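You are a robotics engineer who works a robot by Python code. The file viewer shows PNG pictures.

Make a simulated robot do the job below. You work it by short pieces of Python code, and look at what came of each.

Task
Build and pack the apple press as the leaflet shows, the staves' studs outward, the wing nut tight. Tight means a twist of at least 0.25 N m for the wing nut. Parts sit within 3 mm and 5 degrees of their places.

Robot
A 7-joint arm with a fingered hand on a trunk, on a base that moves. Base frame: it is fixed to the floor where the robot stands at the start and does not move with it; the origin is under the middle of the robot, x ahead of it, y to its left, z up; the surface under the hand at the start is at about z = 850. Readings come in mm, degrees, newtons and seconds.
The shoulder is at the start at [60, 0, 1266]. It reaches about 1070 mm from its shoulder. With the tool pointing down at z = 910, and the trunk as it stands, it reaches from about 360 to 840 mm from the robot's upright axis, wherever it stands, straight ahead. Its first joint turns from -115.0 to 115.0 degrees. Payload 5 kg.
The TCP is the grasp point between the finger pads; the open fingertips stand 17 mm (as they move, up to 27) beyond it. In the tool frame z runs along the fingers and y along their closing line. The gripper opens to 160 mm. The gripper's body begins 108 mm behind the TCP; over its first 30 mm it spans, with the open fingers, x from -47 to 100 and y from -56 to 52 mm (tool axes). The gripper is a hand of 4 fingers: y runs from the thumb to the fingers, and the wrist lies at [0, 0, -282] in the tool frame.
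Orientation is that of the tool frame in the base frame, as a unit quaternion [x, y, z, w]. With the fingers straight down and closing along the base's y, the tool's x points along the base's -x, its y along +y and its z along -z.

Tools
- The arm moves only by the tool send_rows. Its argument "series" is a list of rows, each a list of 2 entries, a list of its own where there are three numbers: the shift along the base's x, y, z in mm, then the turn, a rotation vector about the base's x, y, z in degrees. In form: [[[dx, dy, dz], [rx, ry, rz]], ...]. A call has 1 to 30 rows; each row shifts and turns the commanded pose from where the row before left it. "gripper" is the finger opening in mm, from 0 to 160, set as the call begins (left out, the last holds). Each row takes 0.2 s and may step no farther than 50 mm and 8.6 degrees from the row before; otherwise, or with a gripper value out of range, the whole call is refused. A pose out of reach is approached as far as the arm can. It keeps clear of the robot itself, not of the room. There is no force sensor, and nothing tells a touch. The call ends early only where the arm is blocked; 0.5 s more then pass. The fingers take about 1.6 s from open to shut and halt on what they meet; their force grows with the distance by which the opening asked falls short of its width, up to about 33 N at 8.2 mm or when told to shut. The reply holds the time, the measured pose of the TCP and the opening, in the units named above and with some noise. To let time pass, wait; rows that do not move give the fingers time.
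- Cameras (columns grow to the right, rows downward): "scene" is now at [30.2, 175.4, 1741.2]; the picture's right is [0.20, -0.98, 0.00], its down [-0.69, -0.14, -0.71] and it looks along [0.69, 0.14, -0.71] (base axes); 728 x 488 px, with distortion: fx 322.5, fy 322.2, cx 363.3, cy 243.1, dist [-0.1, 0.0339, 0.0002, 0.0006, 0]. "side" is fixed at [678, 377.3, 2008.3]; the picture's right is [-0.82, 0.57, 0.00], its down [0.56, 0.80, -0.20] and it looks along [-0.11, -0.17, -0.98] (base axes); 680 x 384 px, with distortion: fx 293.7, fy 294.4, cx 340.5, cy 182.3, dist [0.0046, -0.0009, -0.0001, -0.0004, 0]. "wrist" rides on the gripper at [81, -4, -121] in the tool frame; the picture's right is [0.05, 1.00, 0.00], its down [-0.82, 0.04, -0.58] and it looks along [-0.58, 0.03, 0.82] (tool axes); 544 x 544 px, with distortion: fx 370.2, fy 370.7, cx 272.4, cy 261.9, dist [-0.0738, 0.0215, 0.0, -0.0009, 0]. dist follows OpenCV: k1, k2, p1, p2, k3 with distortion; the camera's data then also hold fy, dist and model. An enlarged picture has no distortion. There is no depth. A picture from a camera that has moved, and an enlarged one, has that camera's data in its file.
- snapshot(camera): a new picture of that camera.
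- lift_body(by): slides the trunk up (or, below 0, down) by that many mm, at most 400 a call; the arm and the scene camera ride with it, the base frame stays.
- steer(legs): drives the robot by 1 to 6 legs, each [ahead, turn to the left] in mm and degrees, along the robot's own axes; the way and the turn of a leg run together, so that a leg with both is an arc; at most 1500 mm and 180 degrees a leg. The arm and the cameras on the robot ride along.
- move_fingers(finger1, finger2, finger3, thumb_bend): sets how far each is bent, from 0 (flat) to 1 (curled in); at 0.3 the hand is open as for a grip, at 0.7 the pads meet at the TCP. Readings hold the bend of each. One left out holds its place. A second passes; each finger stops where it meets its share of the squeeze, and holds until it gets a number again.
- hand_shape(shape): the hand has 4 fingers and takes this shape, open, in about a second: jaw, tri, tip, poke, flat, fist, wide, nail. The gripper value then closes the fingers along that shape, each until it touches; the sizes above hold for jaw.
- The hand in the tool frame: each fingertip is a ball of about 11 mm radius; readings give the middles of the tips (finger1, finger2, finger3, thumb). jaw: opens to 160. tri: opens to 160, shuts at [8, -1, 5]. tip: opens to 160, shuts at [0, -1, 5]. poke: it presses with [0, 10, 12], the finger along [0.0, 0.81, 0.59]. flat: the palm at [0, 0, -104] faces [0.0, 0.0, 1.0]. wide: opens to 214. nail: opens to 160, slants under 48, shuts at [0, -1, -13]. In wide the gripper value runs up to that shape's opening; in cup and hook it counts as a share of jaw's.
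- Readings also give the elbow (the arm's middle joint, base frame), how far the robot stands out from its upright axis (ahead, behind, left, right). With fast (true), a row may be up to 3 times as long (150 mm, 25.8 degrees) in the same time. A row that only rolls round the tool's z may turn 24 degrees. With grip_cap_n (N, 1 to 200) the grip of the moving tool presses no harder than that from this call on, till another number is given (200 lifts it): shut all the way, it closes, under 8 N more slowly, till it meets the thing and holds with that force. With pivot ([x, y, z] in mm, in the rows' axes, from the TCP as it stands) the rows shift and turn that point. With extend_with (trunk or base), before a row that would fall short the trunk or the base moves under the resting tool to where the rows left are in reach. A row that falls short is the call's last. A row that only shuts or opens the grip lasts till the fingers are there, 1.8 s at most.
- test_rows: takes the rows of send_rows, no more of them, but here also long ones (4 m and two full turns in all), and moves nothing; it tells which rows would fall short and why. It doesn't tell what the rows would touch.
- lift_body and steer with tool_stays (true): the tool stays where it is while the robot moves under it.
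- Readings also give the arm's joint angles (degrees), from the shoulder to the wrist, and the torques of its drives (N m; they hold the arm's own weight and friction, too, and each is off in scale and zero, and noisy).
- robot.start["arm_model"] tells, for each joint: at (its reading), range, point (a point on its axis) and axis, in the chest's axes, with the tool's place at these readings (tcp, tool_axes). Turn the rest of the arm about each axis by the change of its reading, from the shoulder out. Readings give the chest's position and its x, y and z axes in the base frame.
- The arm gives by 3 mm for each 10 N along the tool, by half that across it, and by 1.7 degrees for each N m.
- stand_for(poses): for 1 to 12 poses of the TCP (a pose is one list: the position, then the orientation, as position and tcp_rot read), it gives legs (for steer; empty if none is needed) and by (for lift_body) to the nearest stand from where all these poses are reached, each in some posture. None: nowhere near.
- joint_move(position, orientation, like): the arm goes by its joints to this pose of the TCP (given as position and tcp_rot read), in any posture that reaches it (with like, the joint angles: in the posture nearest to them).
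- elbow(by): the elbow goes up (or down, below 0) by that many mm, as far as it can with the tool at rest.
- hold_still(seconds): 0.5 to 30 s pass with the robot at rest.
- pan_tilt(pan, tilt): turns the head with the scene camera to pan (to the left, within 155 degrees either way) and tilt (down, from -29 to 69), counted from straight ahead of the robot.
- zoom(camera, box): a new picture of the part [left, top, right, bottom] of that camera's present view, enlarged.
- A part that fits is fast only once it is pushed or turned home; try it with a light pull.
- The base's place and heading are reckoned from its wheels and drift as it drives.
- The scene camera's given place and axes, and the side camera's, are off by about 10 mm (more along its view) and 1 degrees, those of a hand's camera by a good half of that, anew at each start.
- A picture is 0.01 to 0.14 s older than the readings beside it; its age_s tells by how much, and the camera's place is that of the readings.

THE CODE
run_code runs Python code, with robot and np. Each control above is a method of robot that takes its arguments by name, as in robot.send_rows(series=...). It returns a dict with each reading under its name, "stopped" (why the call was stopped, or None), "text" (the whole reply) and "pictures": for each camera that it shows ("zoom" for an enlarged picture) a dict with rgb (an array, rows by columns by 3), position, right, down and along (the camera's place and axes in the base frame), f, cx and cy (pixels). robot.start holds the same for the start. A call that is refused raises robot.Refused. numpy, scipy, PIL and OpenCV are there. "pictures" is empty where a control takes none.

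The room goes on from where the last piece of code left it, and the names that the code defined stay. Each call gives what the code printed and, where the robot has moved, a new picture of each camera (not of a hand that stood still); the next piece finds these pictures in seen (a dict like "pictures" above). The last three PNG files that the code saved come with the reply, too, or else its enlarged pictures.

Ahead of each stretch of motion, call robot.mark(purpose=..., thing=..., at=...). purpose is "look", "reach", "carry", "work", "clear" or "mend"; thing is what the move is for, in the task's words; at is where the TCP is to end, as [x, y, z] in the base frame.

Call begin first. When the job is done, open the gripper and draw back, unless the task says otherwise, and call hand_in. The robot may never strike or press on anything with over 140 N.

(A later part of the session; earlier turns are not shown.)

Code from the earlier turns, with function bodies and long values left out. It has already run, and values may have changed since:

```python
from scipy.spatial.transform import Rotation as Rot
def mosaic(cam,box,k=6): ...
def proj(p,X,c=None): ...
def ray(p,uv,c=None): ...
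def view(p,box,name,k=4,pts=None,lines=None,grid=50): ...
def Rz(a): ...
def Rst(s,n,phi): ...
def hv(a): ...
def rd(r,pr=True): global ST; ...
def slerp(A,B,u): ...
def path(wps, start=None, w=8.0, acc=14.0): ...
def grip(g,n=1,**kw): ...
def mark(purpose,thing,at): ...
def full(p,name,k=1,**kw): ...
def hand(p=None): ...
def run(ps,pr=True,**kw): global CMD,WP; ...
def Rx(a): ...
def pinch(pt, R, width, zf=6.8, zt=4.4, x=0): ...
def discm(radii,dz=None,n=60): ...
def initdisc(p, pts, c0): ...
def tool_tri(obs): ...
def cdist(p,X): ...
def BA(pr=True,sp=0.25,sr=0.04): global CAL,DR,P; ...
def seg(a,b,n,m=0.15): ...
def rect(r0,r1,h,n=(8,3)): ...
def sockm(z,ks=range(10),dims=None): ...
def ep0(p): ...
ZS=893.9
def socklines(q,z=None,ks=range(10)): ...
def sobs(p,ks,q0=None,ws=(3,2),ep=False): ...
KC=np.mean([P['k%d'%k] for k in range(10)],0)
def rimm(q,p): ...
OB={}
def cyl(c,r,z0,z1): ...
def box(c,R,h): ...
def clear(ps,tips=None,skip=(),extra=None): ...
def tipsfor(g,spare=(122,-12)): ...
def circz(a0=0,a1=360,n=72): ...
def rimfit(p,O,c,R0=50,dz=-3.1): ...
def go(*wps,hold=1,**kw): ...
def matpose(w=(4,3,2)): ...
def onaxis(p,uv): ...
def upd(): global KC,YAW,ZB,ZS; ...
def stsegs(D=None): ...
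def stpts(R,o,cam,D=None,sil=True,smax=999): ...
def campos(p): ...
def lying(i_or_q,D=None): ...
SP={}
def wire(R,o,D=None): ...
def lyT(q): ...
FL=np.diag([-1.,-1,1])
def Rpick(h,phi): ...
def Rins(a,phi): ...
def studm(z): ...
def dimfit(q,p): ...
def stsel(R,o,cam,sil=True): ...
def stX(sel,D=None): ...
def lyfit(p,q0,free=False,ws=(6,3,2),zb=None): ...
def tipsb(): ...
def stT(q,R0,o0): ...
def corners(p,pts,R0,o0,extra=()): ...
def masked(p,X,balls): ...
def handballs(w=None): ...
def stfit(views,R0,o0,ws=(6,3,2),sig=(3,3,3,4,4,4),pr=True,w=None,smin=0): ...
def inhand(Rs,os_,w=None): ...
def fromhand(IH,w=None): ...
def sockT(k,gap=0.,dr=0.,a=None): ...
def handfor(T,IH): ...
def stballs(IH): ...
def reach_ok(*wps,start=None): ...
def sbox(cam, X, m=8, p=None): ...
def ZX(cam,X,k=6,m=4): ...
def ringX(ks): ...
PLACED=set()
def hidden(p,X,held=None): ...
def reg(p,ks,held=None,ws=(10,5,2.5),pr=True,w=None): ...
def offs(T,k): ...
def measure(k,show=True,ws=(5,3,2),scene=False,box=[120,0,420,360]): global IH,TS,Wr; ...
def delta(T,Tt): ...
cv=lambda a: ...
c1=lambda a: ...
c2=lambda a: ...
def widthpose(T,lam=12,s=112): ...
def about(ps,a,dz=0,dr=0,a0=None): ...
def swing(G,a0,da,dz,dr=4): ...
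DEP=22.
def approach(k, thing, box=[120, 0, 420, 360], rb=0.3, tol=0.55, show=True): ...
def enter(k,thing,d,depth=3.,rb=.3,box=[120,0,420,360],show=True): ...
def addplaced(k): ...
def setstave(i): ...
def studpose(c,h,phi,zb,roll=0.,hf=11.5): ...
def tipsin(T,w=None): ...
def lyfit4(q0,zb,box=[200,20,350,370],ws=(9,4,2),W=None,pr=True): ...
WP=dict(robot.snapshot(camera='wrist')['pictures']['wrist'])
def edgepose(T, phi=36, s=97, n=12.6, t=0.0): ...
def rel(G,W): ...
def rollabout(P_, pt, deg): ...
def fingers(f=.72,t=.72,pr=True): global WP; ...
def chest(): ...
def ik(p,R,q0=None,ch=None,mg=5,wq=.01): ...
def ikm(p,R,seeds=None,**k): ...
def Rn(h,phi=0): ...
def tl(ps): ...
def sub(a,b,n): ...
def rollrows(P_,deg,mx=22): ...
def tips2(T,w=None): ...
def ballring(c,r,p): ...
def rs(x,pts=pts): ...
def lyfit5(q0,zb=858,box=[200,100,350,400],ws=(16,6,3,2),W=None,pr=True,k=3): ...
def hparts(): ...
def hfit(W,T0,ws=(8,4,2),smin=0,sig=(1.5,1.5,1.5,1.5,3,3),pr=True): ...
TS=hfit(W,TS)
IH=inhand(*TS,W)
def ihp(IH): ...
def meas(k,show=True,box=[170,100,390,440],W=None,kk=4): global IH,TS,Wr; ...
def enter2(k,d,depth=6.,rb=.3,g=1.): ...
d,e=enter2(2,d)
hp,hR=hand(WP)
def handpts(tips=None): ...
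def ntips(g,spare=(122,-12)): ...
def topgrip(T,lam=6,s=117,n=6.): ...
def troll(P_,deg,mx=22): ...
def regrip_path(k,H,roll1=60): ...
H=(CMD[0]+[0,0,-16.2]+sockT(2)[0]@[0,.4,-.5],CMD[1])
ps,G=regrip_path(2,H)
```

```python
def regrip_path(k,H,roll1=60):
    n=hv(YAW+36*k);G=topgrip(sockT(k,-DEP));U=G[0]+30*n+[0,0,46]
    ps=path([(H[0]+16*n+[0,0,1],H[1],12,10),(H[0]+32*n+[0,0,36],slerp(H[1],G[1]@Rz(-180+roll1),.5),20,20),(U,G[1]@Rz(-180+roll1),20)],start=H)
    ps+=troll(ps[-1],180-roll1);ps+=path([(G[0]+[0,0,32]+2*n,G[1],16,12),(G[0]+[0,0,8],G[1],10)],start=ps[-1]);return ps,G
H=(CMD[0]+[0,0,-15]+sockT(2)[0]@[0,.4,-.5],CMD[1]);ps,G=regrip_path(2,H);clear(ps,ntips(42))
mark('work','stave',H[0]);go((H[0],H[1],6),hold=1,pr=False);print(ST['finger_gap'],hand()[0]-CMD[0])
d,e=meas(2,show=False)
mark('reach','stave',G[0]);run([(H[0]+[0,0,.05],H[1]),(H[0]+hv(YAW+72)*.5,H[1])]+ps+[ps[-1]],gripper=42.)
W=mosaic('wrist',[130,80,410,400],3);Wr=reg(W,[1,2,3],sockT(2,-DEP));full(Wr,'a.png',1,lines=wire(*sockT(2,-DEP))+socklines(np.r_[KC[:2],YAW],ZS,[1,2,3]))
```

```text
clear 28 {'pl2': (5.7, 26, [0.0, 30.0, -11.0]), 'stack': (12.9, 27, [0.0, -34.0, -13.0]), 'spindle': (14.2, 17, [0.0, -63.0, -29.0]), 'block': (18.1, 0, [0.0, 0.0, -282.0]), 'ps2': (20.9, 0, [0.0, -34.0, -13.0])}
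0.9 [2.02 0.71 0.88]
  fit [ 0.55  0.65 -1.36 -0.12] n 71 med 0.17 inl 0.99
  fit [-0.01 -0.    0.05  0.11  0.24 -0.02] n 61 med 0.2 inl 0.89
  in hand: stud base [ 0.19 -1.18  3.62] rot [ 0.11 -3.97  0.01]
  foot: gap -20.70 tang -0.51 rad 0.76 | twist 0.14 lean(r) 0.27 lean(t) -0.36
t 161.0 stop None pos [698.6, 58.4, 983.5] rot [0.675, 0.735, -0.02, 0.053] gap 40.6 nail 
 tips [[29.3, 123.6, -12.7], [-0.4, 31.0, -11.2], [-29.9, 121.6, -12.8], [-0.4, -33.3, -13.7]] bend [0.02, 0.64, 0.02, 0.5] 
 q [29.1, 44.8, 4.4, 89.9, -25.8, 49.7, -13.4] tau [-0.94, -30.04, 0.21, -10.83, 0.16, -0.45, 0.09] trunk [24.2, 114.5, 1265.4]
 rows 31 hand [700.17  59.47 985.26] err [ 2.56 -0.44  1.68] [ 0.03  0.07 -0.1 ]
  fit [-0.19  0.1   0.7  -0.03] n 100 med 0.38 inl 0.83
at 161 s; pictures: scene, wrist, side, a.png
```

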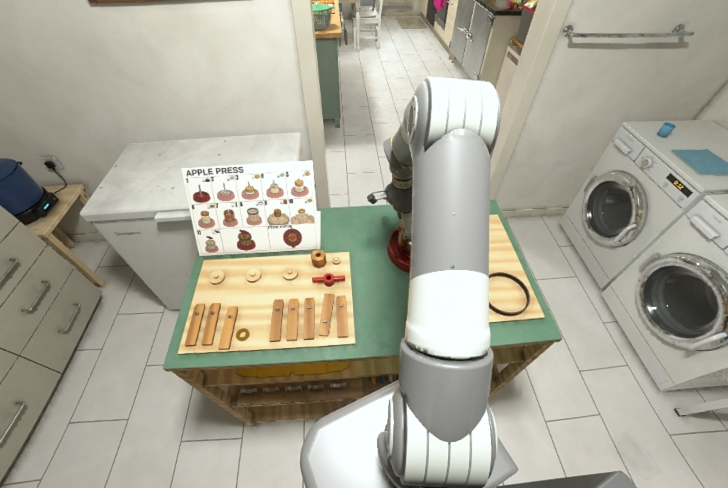

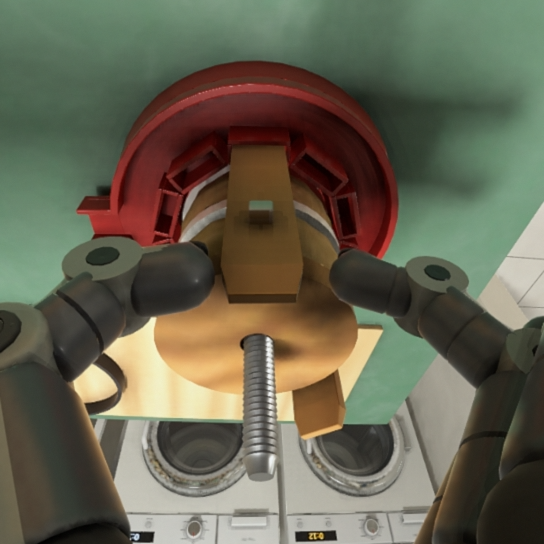

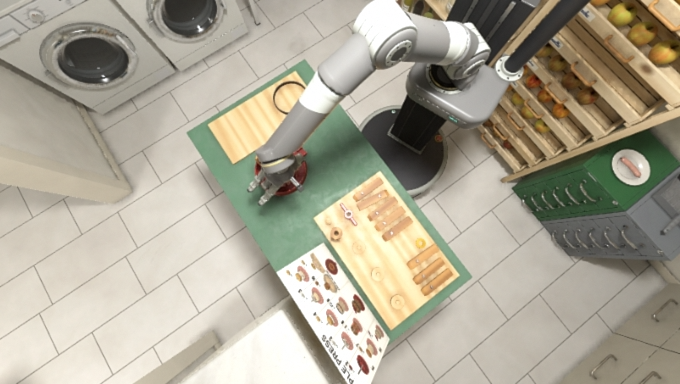

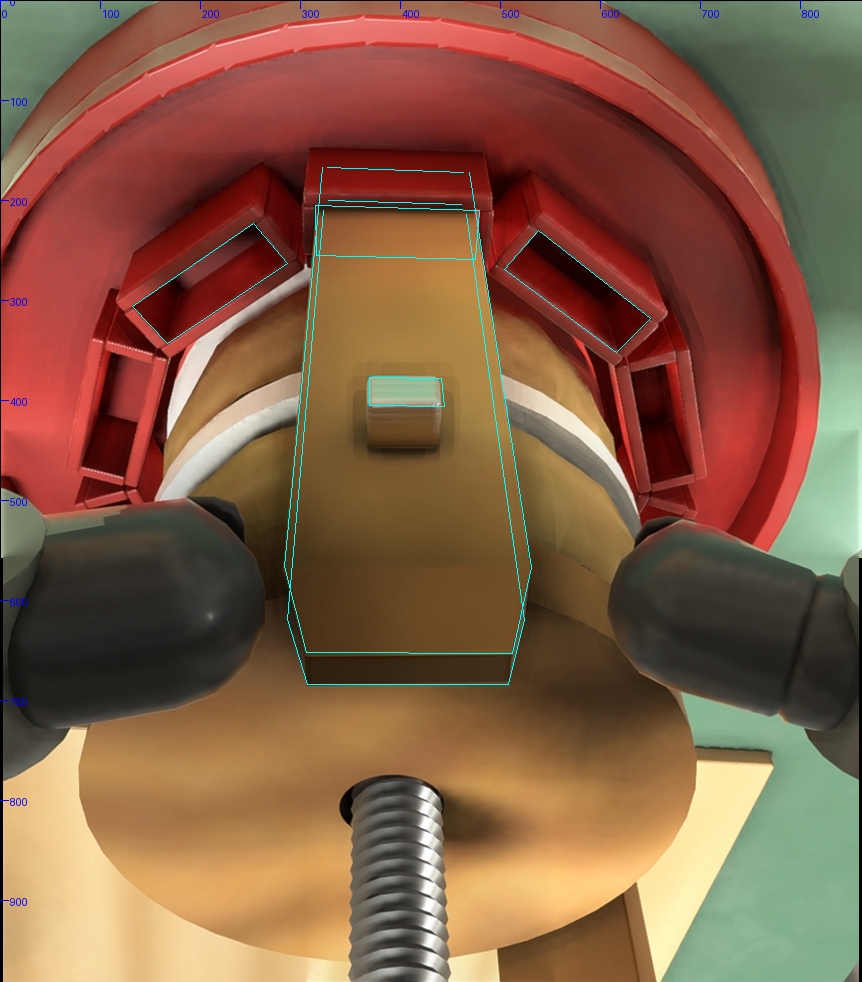

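```python
def regrip(k,Wr,cap=15):
    global IH,TS
    T=hfit(Wr,sockT(k,-DEP),smin=26);offs(T,k);tips2(T,Wr)
    G=topgrip(T);B=(CMD[0]+G[0]-hand(Wr)[0],G[1]);mark('reach','stave',B[0]);go((B[0],B[1],6),hold=0,pr=False)
    grip(18,1,grip_cap_n=cap,pr=False);print(ST['finger_gap'],ST['fingertips'])
    W=mosaic('wrist',[150,80,390,360],4);Wr=reg(W,[(k+j)%10 for j in(-1,0,1)],T);TS=hfit(Wr,T,smin=26);offs(TS,k);tips2(TS,Wr);IH=inhand(*TS,Wr)
    full(Wr,'a.png',.8,lines=wire(*TS));return Wr
Wr=regrip(2,Wr)
```

```text
fit [ 0.46 -0.34  0.79  0.73  0.49  0.08] n 57 med 0.3 inl 0.98
  foot: gap -21.60 tang -0.39 rad 1.61 | twist 0.73 lean(r) -0.49 lean(t) 0.08
  tips (s,t,n): finger [126.11  35.09   4.25] thumb [125.96 -29.25   5.15]
24.4 [[30.5, 112.1, -4.5], [0.9, 21.2, -11.6], [-30.6, 111.3, -3.2], [-0.5, -27.5, -13.8]]
  fit [ 0.4   0.58  0.4  -0.15] n 98 med 0.44 inl 0.82
  fit [-0.36  0.07 -0.59 -1.21  0.92  0.53] n 48 med 0.32 inl 0.81
  foot: gap -22.05 tang -1.38 rad 2.57 | twist -0.47 lean(r) -1.40 lean(t) 0.63
  tips (s,t,n): finger [118.25  21.24   8.05] thumb [117.79 -27.5    7.22]
at 163 s; pictures: scene, wrist, side, a.png
```

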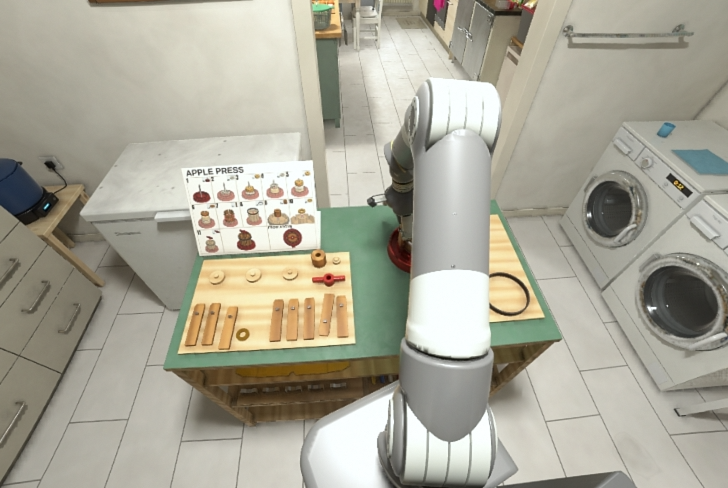

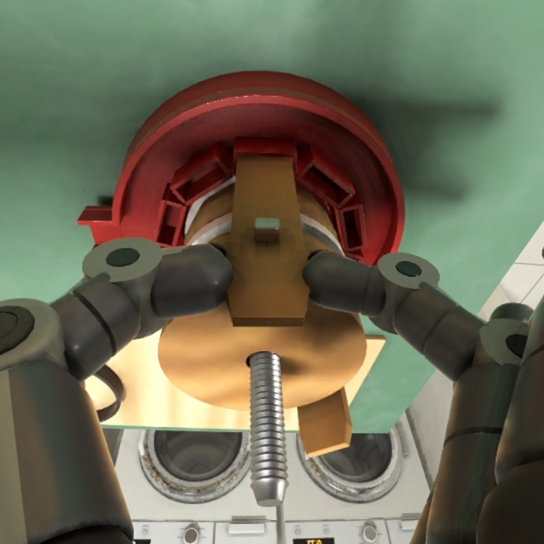

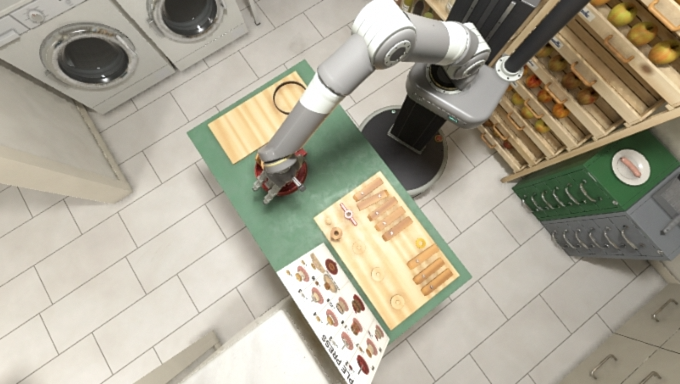

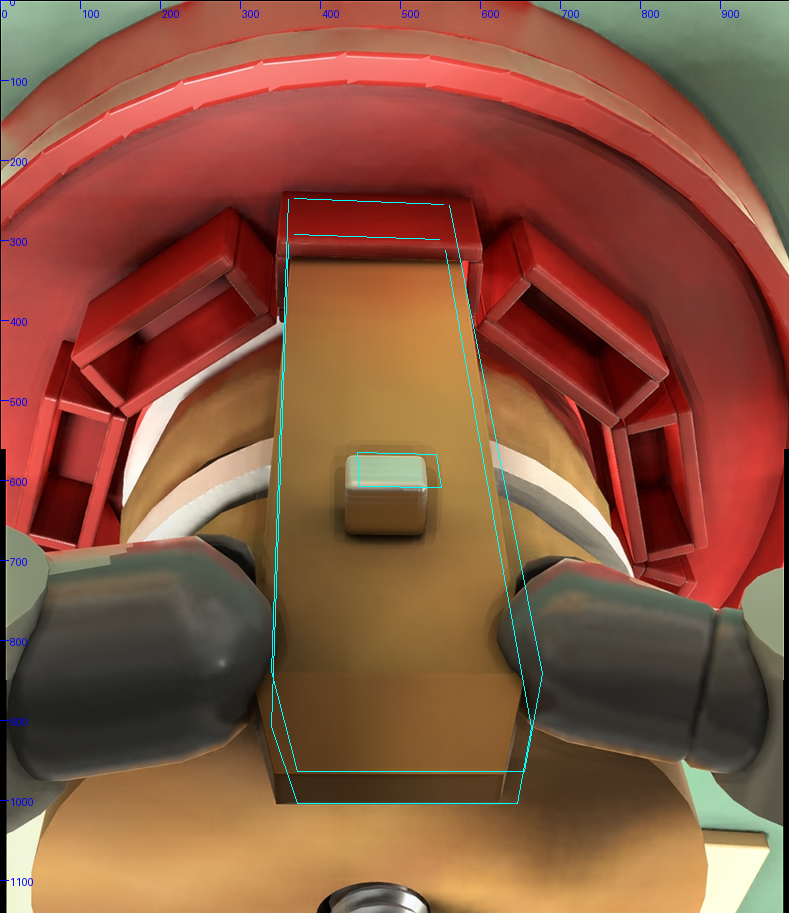

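```python
MODE=['stud']
def hparts():
    parts=[seg((124,-11,9),(124,11,9),12,.05),seg((135,-11,0),(135,11,0),8,.05),seg((135,-11,5.4),(135,11,5.4),8,.05),seg((100,-3.5,9),(100,3.5,9),4,.05),seg((2.3,-13,9),(2.3,13,9),14,.05)]
    for g in(-1,1):
        if MODE[0]=='stud': parts+=[seg((4,g*15,8.4),(62,g*15,8.4),14,0),seg((106,g*15,8.4),(122,g*15,8.4),6,0)]
        else: parts+=[seg((4,g*15,8.4),(85,g*15,8.4),20,0),seg((135,g*12,.5),(135,g*12,5),5,0),seg((94,g*4.75,15.5),(99,g*4.75,15.5),4,0)]
    return np.concatenate([a[0] for a in parts]),np.concatenate([a[1] for a in parts])
MODE[0]='top'
T=sockT(2,-DEP);T=(T[0]@Rz(-1.),T[1])
TS=hfit(Wr,T,ws=(20,8,4,2),smin=26);offs(TS,2);tips2(TS,Wr);IH=inhand(*TS,Wr);full(Wr,'a.png',.8,lines=wire(*TS))
def leanT(k,gap,dr,lean):
    T=sockT(k,gap,dr);R=T[0]@Rot.from_rotvec([0,np.radians(-lean),0]).as_matrix();return R,T[1]+T[0]@[0,0,4.5]-R@[0,0,4.5]
offs(leanT(9,5,0,4),9)
PLACED.discard(2);OB.pop('pl2');OB.pop('ps2')
def swingpath(k0,k1,lean,gap=9):
    a0=YAW+36*k0;da=((k1-k0+5)%10-5)*36;n=max(2,int(abs(da)/18))
    wps=[(CMD[0]+[0,0,DEP+6],None,12,5)]
    for i in range(1,n+1):
        u=i/n;T=leanT(k0,gap+4*(i<n),3*(i<n)+.5,lean*u);c=np.r_[KC[:2],0];T=(Rz(da*u)@T[0],Rz(da*u)@(T[1]-c)+c);wps.append(handfor(T,IH)+(40,12 if i<n else 0))
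    return wps
wps=swingpath(2,9,3.5);ps=path(wps);tp=[[30,95,4],ST['fingertips'][1],[-30,95,4],ST['fingertips'][3]];clear(ps[3:],tp,extra=stballs(IH));print(reach_ok(*wps))
for e_,l in((6,3.5),(10,3.5),(10,2),(14,3),(22,2)): print(e_,l,end=' ');clear([handfor(leanT(9,-e_,0,l),IH)],tp)
```

```text
fit [ 0.41 -0.17  0.2   1.08  0.69  0.05] n 68 med 0.23 inl 0.9
  foot: gap -21.67 tang -0.13 rad 1.38 | twist 1.08 lean(r) -0.69 lean(t) -0.95
  tips (s,t,n): finger [117.29  23.29   7.15] thumb [118.16 -25.45   7.66]
  foot: gap 5.00 tang -0.00 rad 0.00 | twist -0.00 lean(r) 4.00 lean(t) -0.00
clear 15 {'pl8': (6.7, 14, [1.0, 21.0, -12.0]), 'stack': (7.1, 0, [2.0, -3.0, 29.0]), 'sockets': (7.9, 0, [9.0, -16.0, 100.0]), 'tray': (15.4, 0, [9.0, -16.0, 100.0]), 'ps8': (22.6, 14, [4.0, 7.0, 47.0])}
True
6 3.5 clear 1 {'pl8': (-0.4, 0, [1.0, 27.0, -13.0]), 'stack': (22.3, 0, [-0.0, -28.0, -14.0])}
10 3.5 clear 1 {'pl8': (-0.4, 0, [1.0, 27.0, -13.0]), 'stack': (19.6, 0, [-0.0, -28.0, -14.0]), 'ps8': (23.5, 0, [1.0, 33.0, -15.0])}
10 2 clear 1 {'pl8': (-3.5, 0, [1.0, 27.0, -13.0]), 'stack': (17.6, 0, [-0.0, -28.0, -14.0]), 'ps8': (23.0, 0, [1.0, 33.0, -15.0])}
14 3 clear 1 {'pl8': (-1.4, 0, [1.0, 27.0, -13.0]), 'stack': (16.5, 0, [-0.0, -28.0, -14.0]), 'ps8': (19.5, 0, [1.0, 33.0, -15.0])}
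22 2 clear 1 {'pl8': (-3.5, 0, [1.0, 27.0, -13.0]), 'stack': (11.1, 0, [-0.0, -28.0, -14.0]), 'ps8': (11.5, 0, [1.0, 33.0, -15.0])}
at 163 s; pictures: scene, wrist, side, a.png
```

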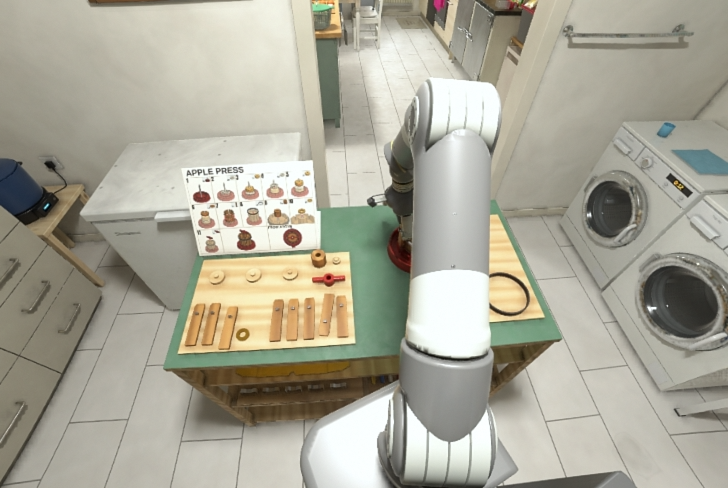

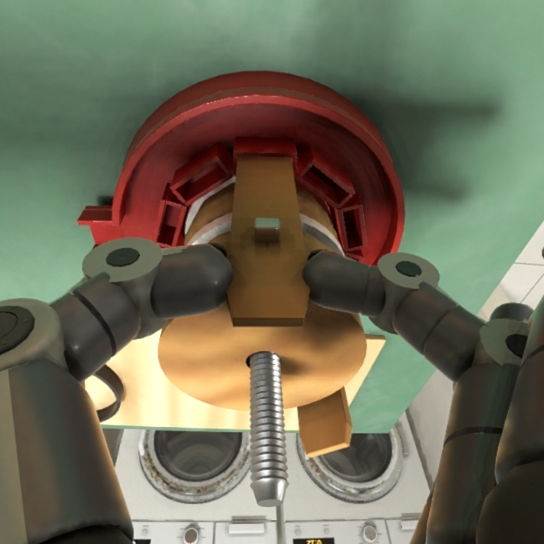

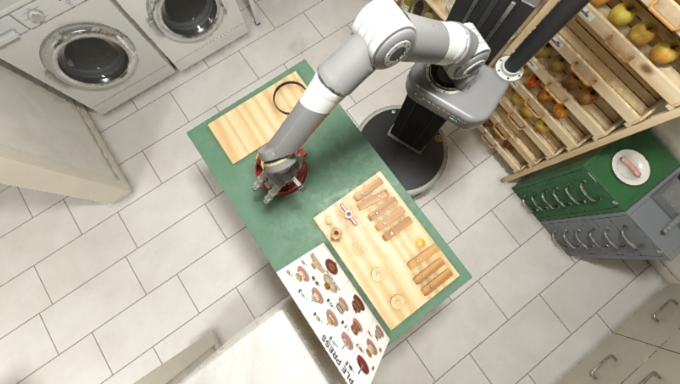

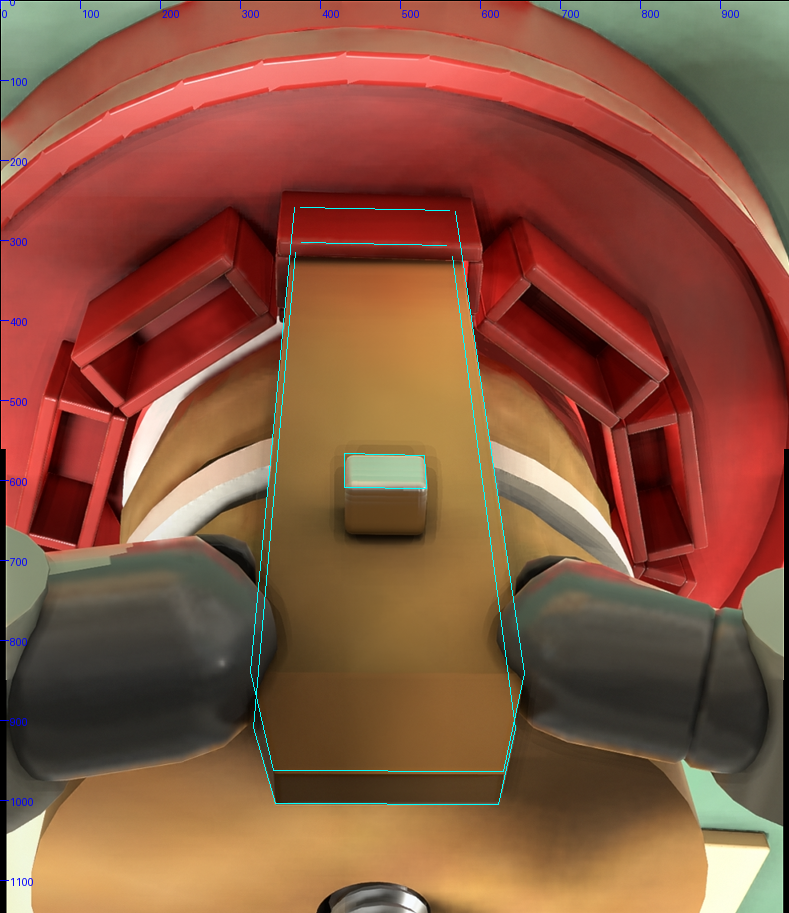

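```python
wps=swingpath(2,9,4);mark('carry','stave',wps[-1][0]);go(*wps,hold=2)
TB=[140,80,400,350]
d,e=meas(9,box=TB)
```

```text
t 167.5 stop None pos [771.8, -22.0, 1006.2] rot [0.989, -0.116, -0.087, 0.003] gap 23.5 nail 
 tips [[29.1, 101.0, 3.2], [0.9, 21.2, -11.6], [-29.1, 94.8, 3.8], [-0.5, -27.5, -13.8]] bend [0.19, 0.71, 0.27, 0.53] 
 q [27.4, 69.2, -18.3, 40.4, -14.5, 98.5, 55.5] tau [-1.45, -36.41, -2.79, -12.31, 0.07, 0.0, 0.01] trunk [24.2, 114.4, 1265.4]
 rows 20 hand [ 772.53  -22.19 1006.32] err [ 1.48 -0.1   0.04] [ 0.1  -0.23 -0.01]
  fit [-0.55  0.21  0.01 -0.14] n 106 med 0.44 inl 0.78
  fit [ 0.04  0.19  0.36 -0.16 -0.25  0.48] n 95 med 0.17 inl 0.94
  in hand: stud base [ 4.21 -2.48  8.17] rot [-119.53    1.93 -132.39]
  foot: gap 9.10 tang -1.23 rad 2.86 | twist -0.05 lean(r) 4.05 lean(t) 0.62
at 168 s; pictures: scene, wrist, side, a.png
```

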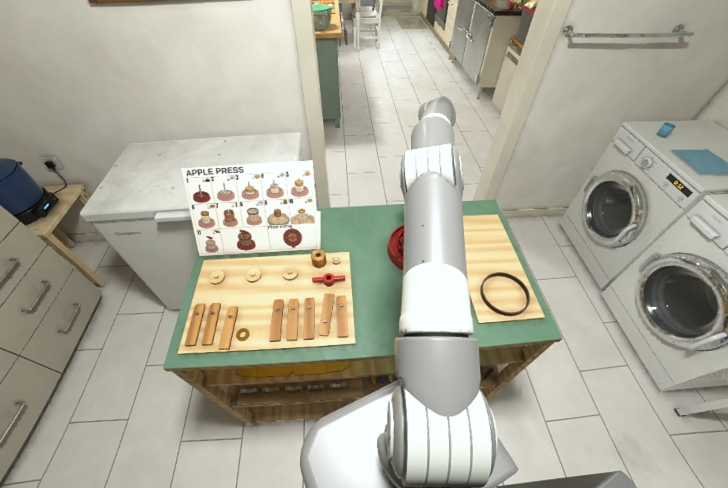

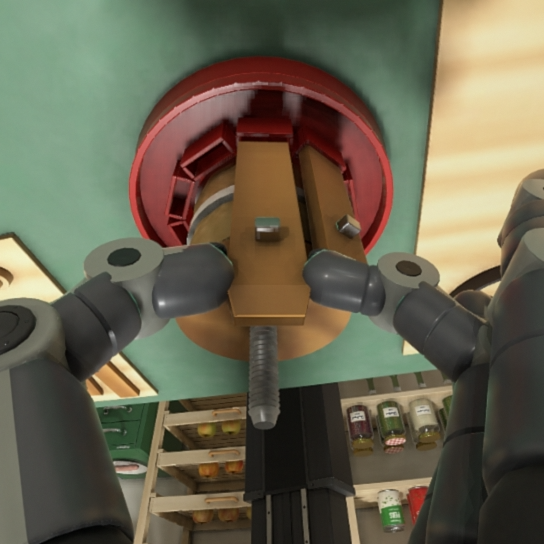

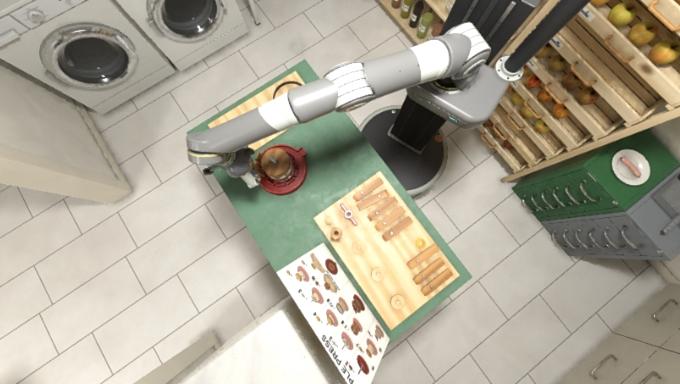

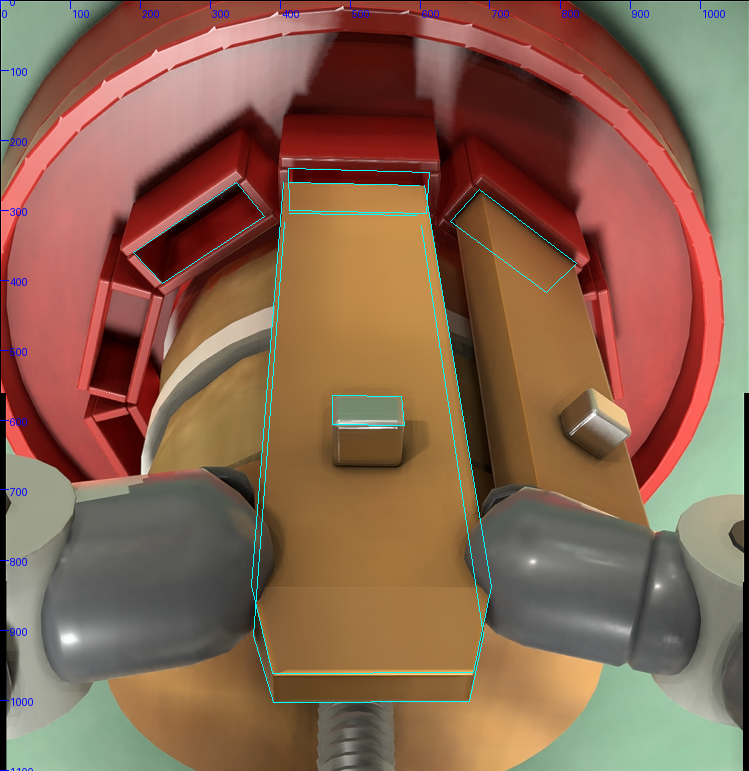

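```python
def approach2(k,lean=0,rb=.4,box=None,gap=1.6):
    B=delta(TS,leanT(k,gap,rb,lean));mark('carry','stave',B[0]);go((B[0]+[0,0,3],B[1],5,2),(B[0],B[1],3),hold=1,pr=False)
    r=meas(k,**({'box':box} if box else {}));u=proj(Wr,sockT(k)[1]+sockT(k)[0]@[0,0,7]);view(Wr,[int(u[0]-200),max(0,int(u[1]-110)),int(u[0]+200),int(u[1]+110)],'b.png',2.2,grid=50);return r
d,e=approach2(9,4,.5,TB)
```

```text
fit [-2.09  0.66 -1.05  0.05] n 101 med 0.37 inl 0.78
  fit [ 0.07 -0.05  0.04  0.02 -0.05 -0.06] n 96 med 0.13 inl 0.88
  in hand: stud base [ 4.23 -2.52  8.09] rot [-119.6     1.85 -132.36]
  foot: gap 3.39 tang -0.18 rad 0.21 | twist -0.21 lean(r) 4.04 lean(t) -0.35
at 168 s; pictures: scene, wrist, side, a.png, b.png
```

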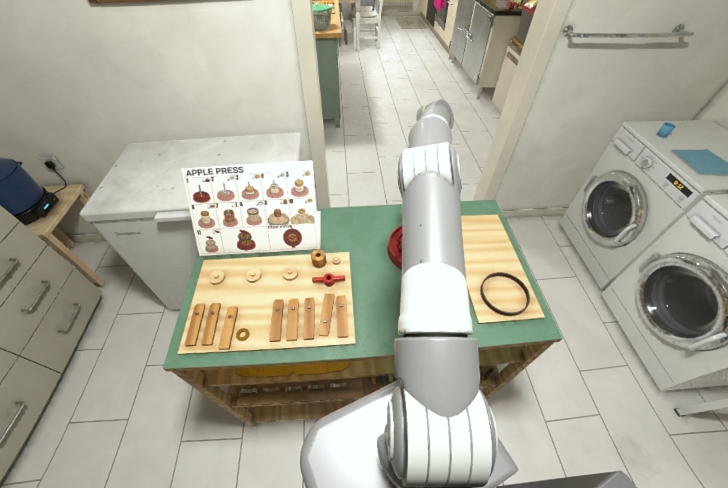

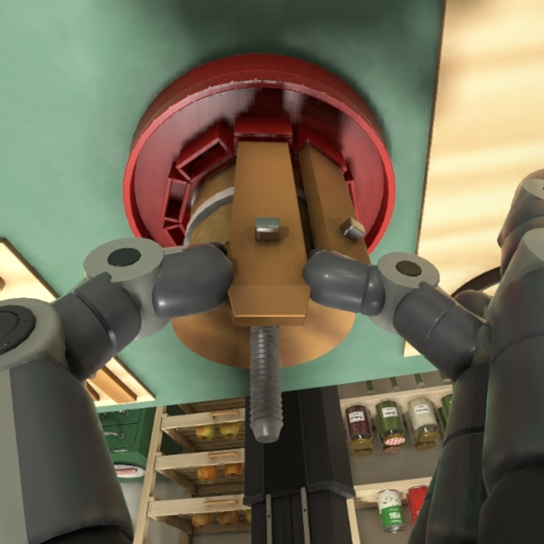

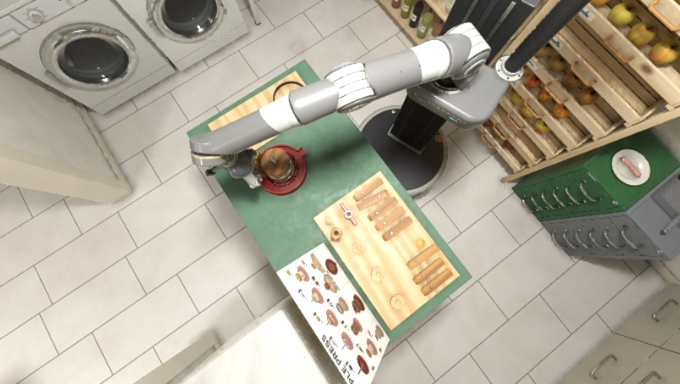

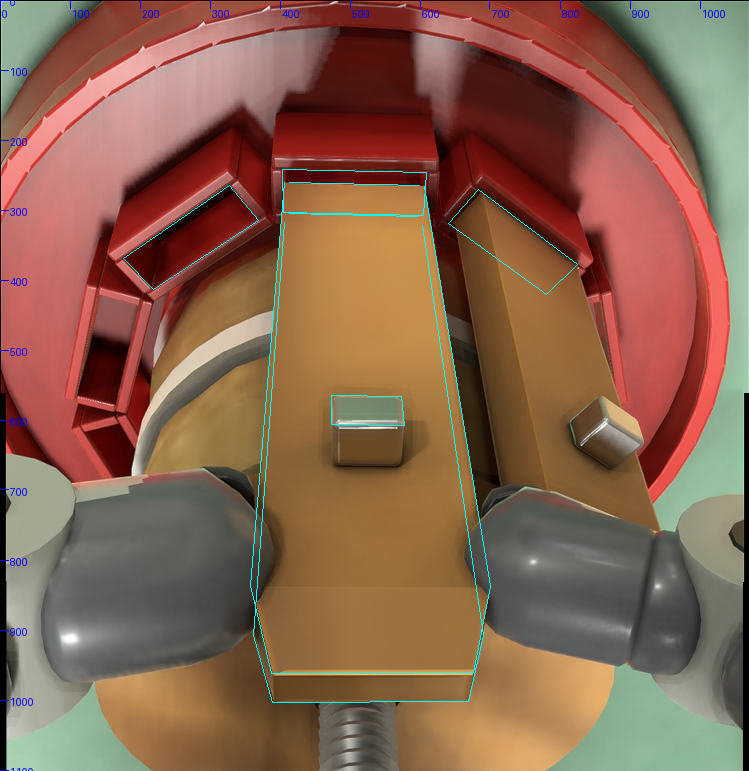

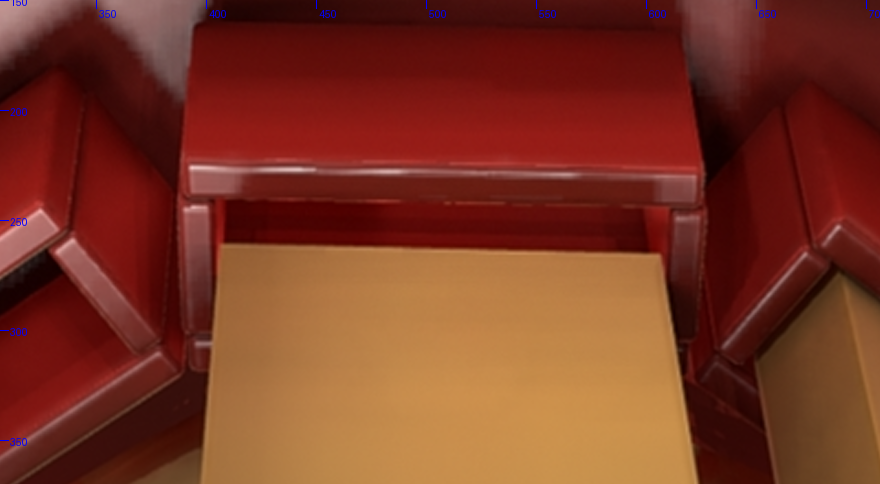

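```python
def enter2(k,d,depth=6.,rb=.3,g=1.,**kw):
    lat=(sockT(k)[0]@[0,-d[1],rb-d[2]])*g
    mark('work','stave',CMD[0]-[0,0,depth+d[0]])
    go((CMD[0]+lat-[0,0,max(d[0]-.8,.2)],None,2.5),(CMD[0]+lat-[0,0,d[0]+depth],None,3.5),hold=1,pr=False)
    print(' gap reading',ST['finger_gap'],'err',hand()[0]-CMD[0]);return meas(k,**kw)
d,e=enter2(9,d,9,.3,box=TB)
```

```text
gap reading 23.4 err [1.06 0.19 1.02]
  fit [-1.06  1.12 -0.09 -0.22] n 102 med 0.4 inl 0.78
  fit [-0.44 -0.01 -0.28 -0.15  0.3   0.25] n 80 med 0.14 inl 0.92
  in hand: stud base [ 4.   -2.56  8.57] rot [-119.21    2.28 -132.6 ]
  foot: gap -10.12 tang 0.72 rad 0.85 | twist -0.16 lean(r) 3.82 lean(t) -0.07
at 169 s; pictures: scene, wrist, side, a.png
```

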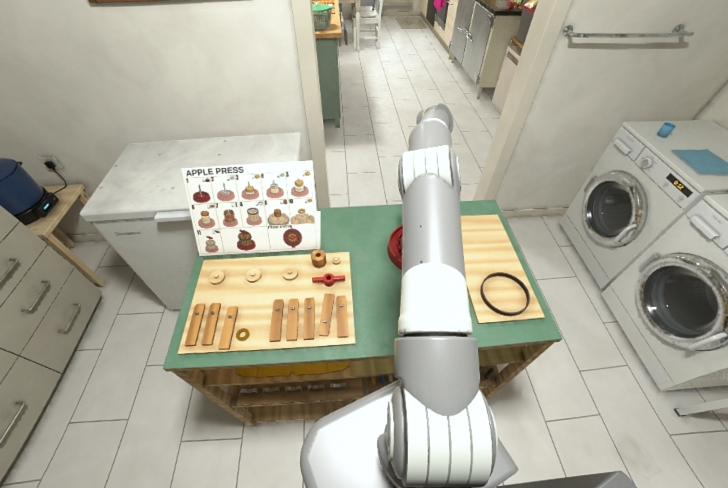

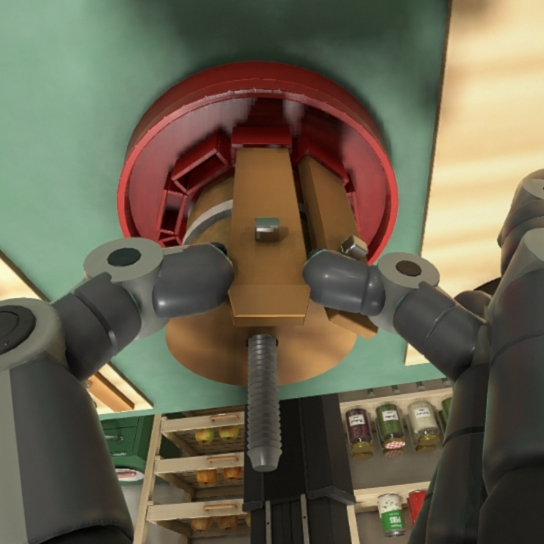

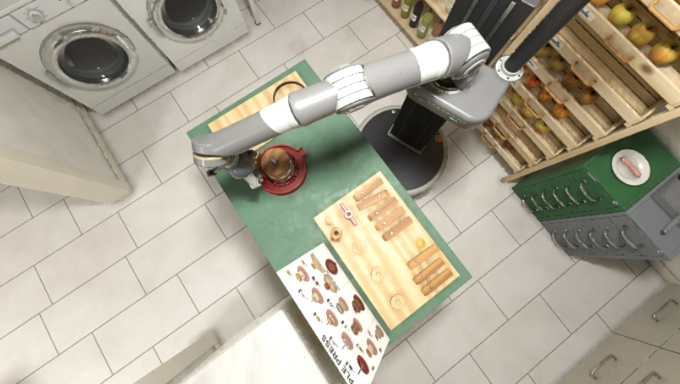

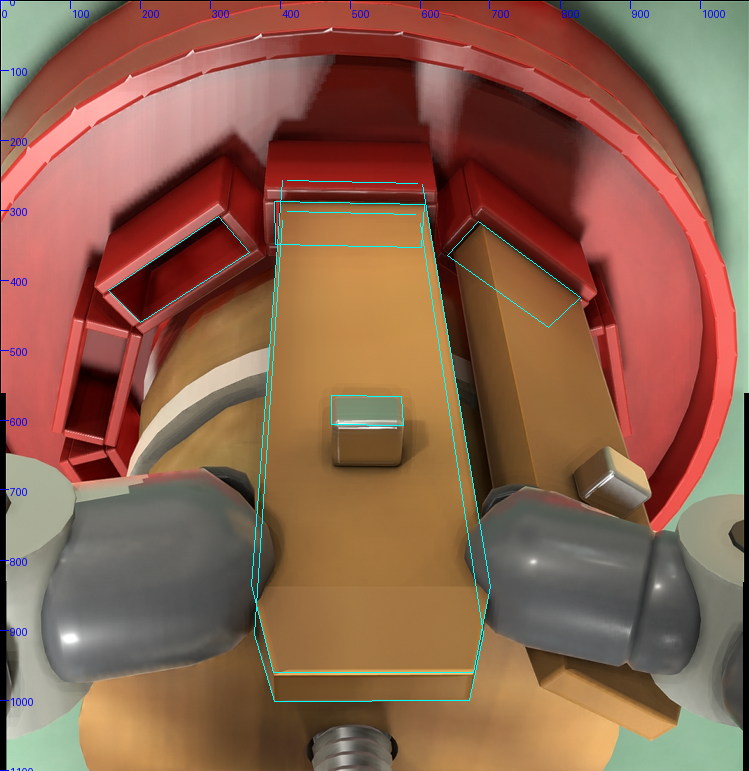

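```python
addplaced(9)
def hover(i,z=881.):
    R=Rn(SP[i][2]);c=np.r_[SP[i][:2],z]+.5*hv(SP[i][2]);return c-R@[0,-1.5,0],R
n9=hv(YAW+36*9);Hh=hover(0)
up=[(CMD[0]+[0,0,.05],CMD[1]),(CMD[0]+[0,0,.1],CMD[1])]+path([(CMD[0]+[0,0,30]+4*n9,None,16,10),(np.array([765,-5,1068.]),None,30,25),(np.array([665,110,1066.]),slerp(CMD[1],Hh[1],.5),45,40),(Hh[0]+[8,-8,45],Hh[1],45,25),(Hh[0],Hh[1],18)])
clear(up[4:],ntips(38));print(len(up))
mark('clear','stave',up[7][0]);print(tl(up))
```

```text
clear 14 {'st1': (15.1, 13, [0.0, -32.0, -13.0]), 'st0': (18.9, 13, [0.0, 28.0, -11.0]), 'sd0': (19.6, 13, [0.0, 28.0, -11.0]), 'spindle': (22.2, 4, [30.0, 122.0, -12.0]), 'table': (23.1, 13, [0.0, 28.0, -11.0])}
18
every row is in reach
fingertips at the last pose, as now bent (base frame): [[524.0, 161.0, 879.0], [494.0, 242.0, 894.0], [464.0, 168.0, 878.0], [493.0, 290.0, 896.0]]
at 169 s; pictures: scene, wrist, side
```

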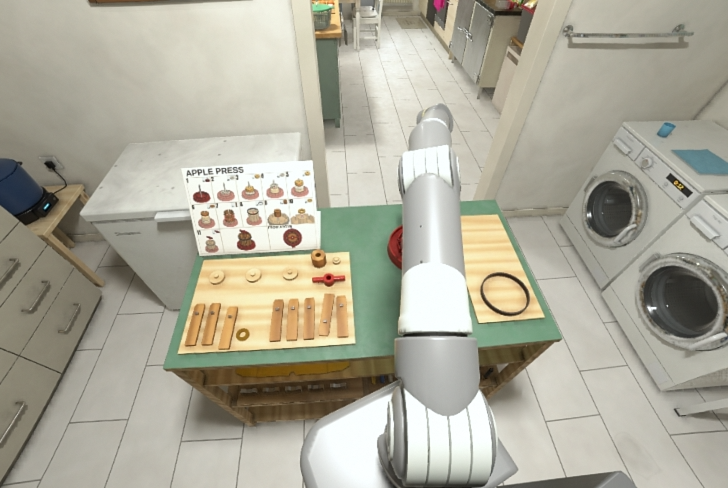

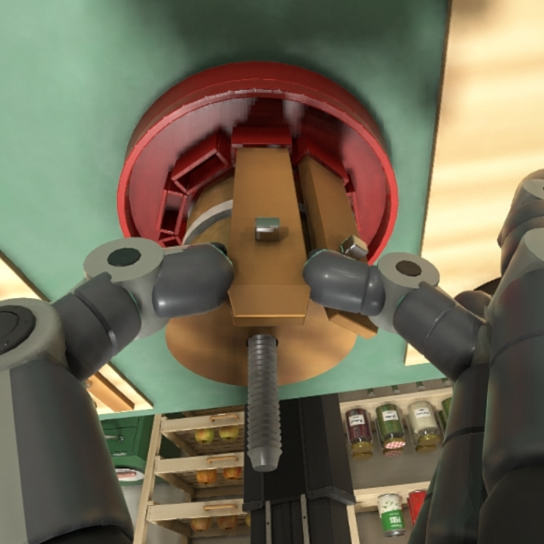

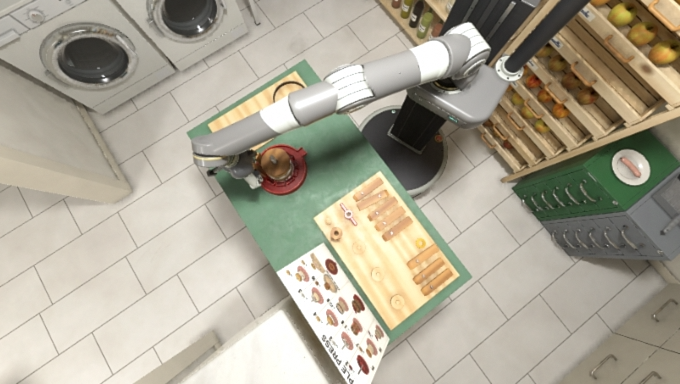

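```python
U=CMD[0]+[0,0,34]+3*n9;mark('clear','stave',U)
run([(CMD[0]+[0,0,.05],CMD[1]),(CMD[0]+[0,0,.1],CMD[1]),(CMD[0]+[0,0,.15],CMD[1])]+path([(U,None,16)]),gripper=38.,pr=False)
def seated(k,box=[140,80,400,350]):
    W=mosaic('wrist',box,3);Wr=reg(W,[(k+j)%10 for j in(-2,-1,0,1,2) if (k+j)%10 not in PLACED or j==0],sockT(k,-DEP));m=MODE[0];MODE[0]='top'
    T=hfit(Wr,sockT(k,-DEP),ws=(16,8,4,2),smin=26);MODE[0]=m;offs(T,k);full(Wr,'a.png',.9,lines=wire(*T))
seated(9)
```

```text
fit [-1.85  0.27 -1.    0.09] n 112 med 0.32 inl 0.86
  fit [ 2.1   0.65  1.79 -0.11 -0.04  0.07] n 78 med 0.22 inl 0.81
  foot: gap -19.89 tang 0.51 rad 1.72 | twist -0.11 lean(r) 0.04 lean(t) 0.07
at 172 s; pictures: scene, wrist, side, a.png
```

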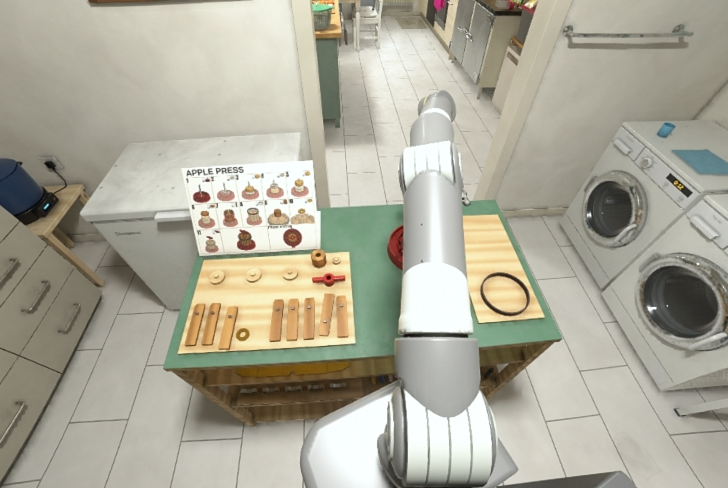

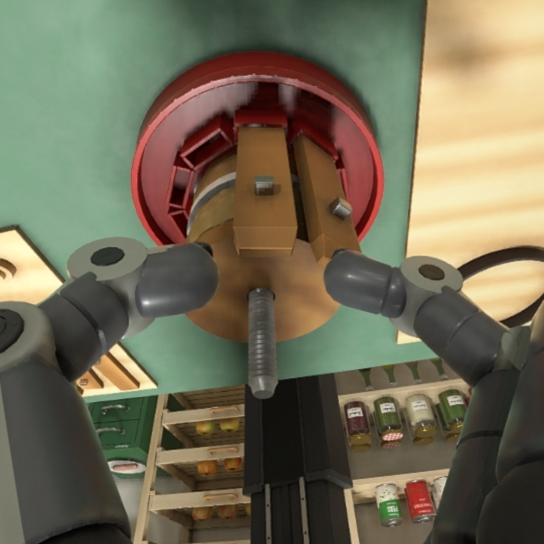

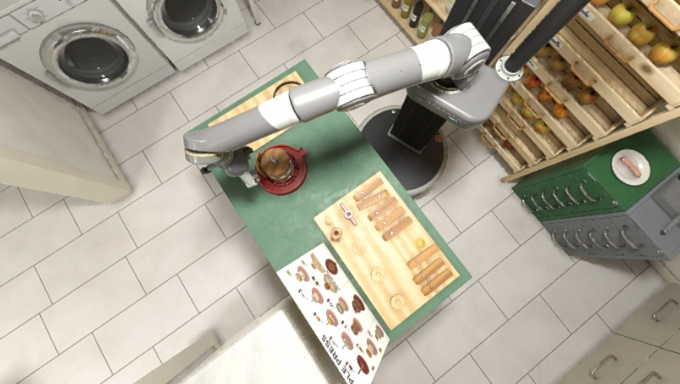

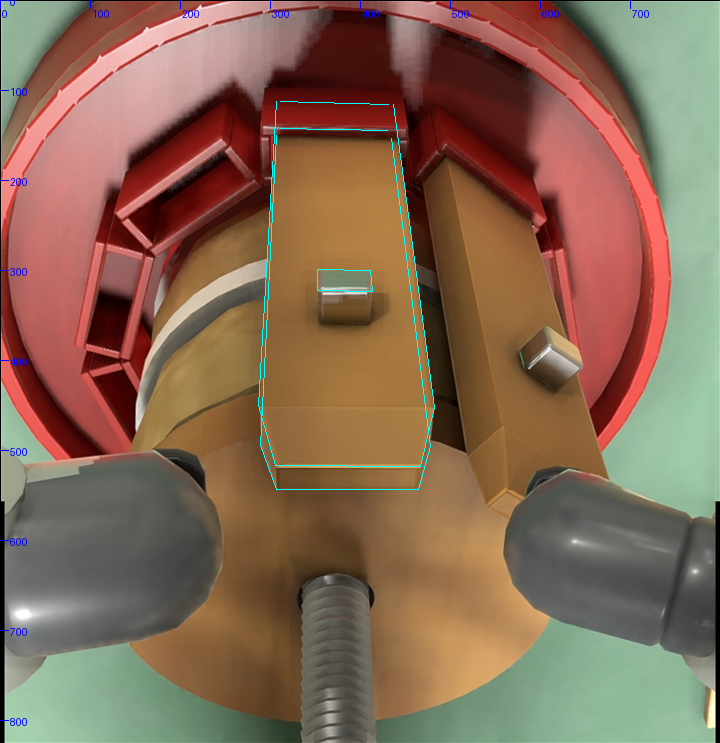

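```python
MODE[0]='stud'
wps=[(np.array([762,0,1070.]),None,30,25),(np.array([665,110,1066.]),slerp(CMD[1],Hh[1],.5),45,40),(Hh[0]+[8,-8,45],Hh[1],45,25),(Hh[0],Hh[1],18)]
clear(path(wps)[1:],ntips(20));mark('reach','stave',Hh[0]);go(*wps,hold=2,gripper=14.,grip_cap_n=10)
q,Tq,W=lyfit5(SP[0],box=[170,100,380,410],k=4,ws=(24,10,4,2));a=tips2(Tq,W);full(W,'a.png',.7,lines=wire(*Tq))
```

```text
clear 13 {'sd0': (12.9, 12, [0.0, 19.0, -11.0]), 'st0': (15.6, 12, [0.0, 19.0, -11.0]), 'st1': (15.6, 12, [0.0, -24.0, -13.0]), 'spindle': (20.1, 4, [30.0, 122.0, -12.0]), 'table': (23.1, 12, [0.0, 19.0, -11.0])}
t 175.2 stop None pos [491.3, 263.0, 883.7] rot [1.0, 0.002, -0.001, 0.002] gap 13.8 nail 
 tips [[30.6, 124.5, -14.4], [0.3, 17.1, -12.2], [-30.6, 120.7, -12.0], [0.1, -19.8, -14.3]] bend [0.01, 0.72, 0.03, 0.57] 
 q [-3.3, 41.4, -8.2, 122.6, 12.8, 19.9, 86.2] tau [-0.43, -23.45, -1.61, -5.67, 0.25, -0.19, -0.03] trunk [23.8, 114.2, 1266.3]
 rows 16 hand [491.72 263.37 882.56] err [-0.65  0.3   1.56] [-0.23  0.1  -0.19]
  fit [490.37 265.05   0.32 858.43] n 67 med 0.12 inl 1.0
  tips (s,t,n): finger [ 97.32 -18.74  36.4 ] thumb [97.4  18.17 38.35]
at 175 s; pictures: scene, wrist, side, a.png
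```

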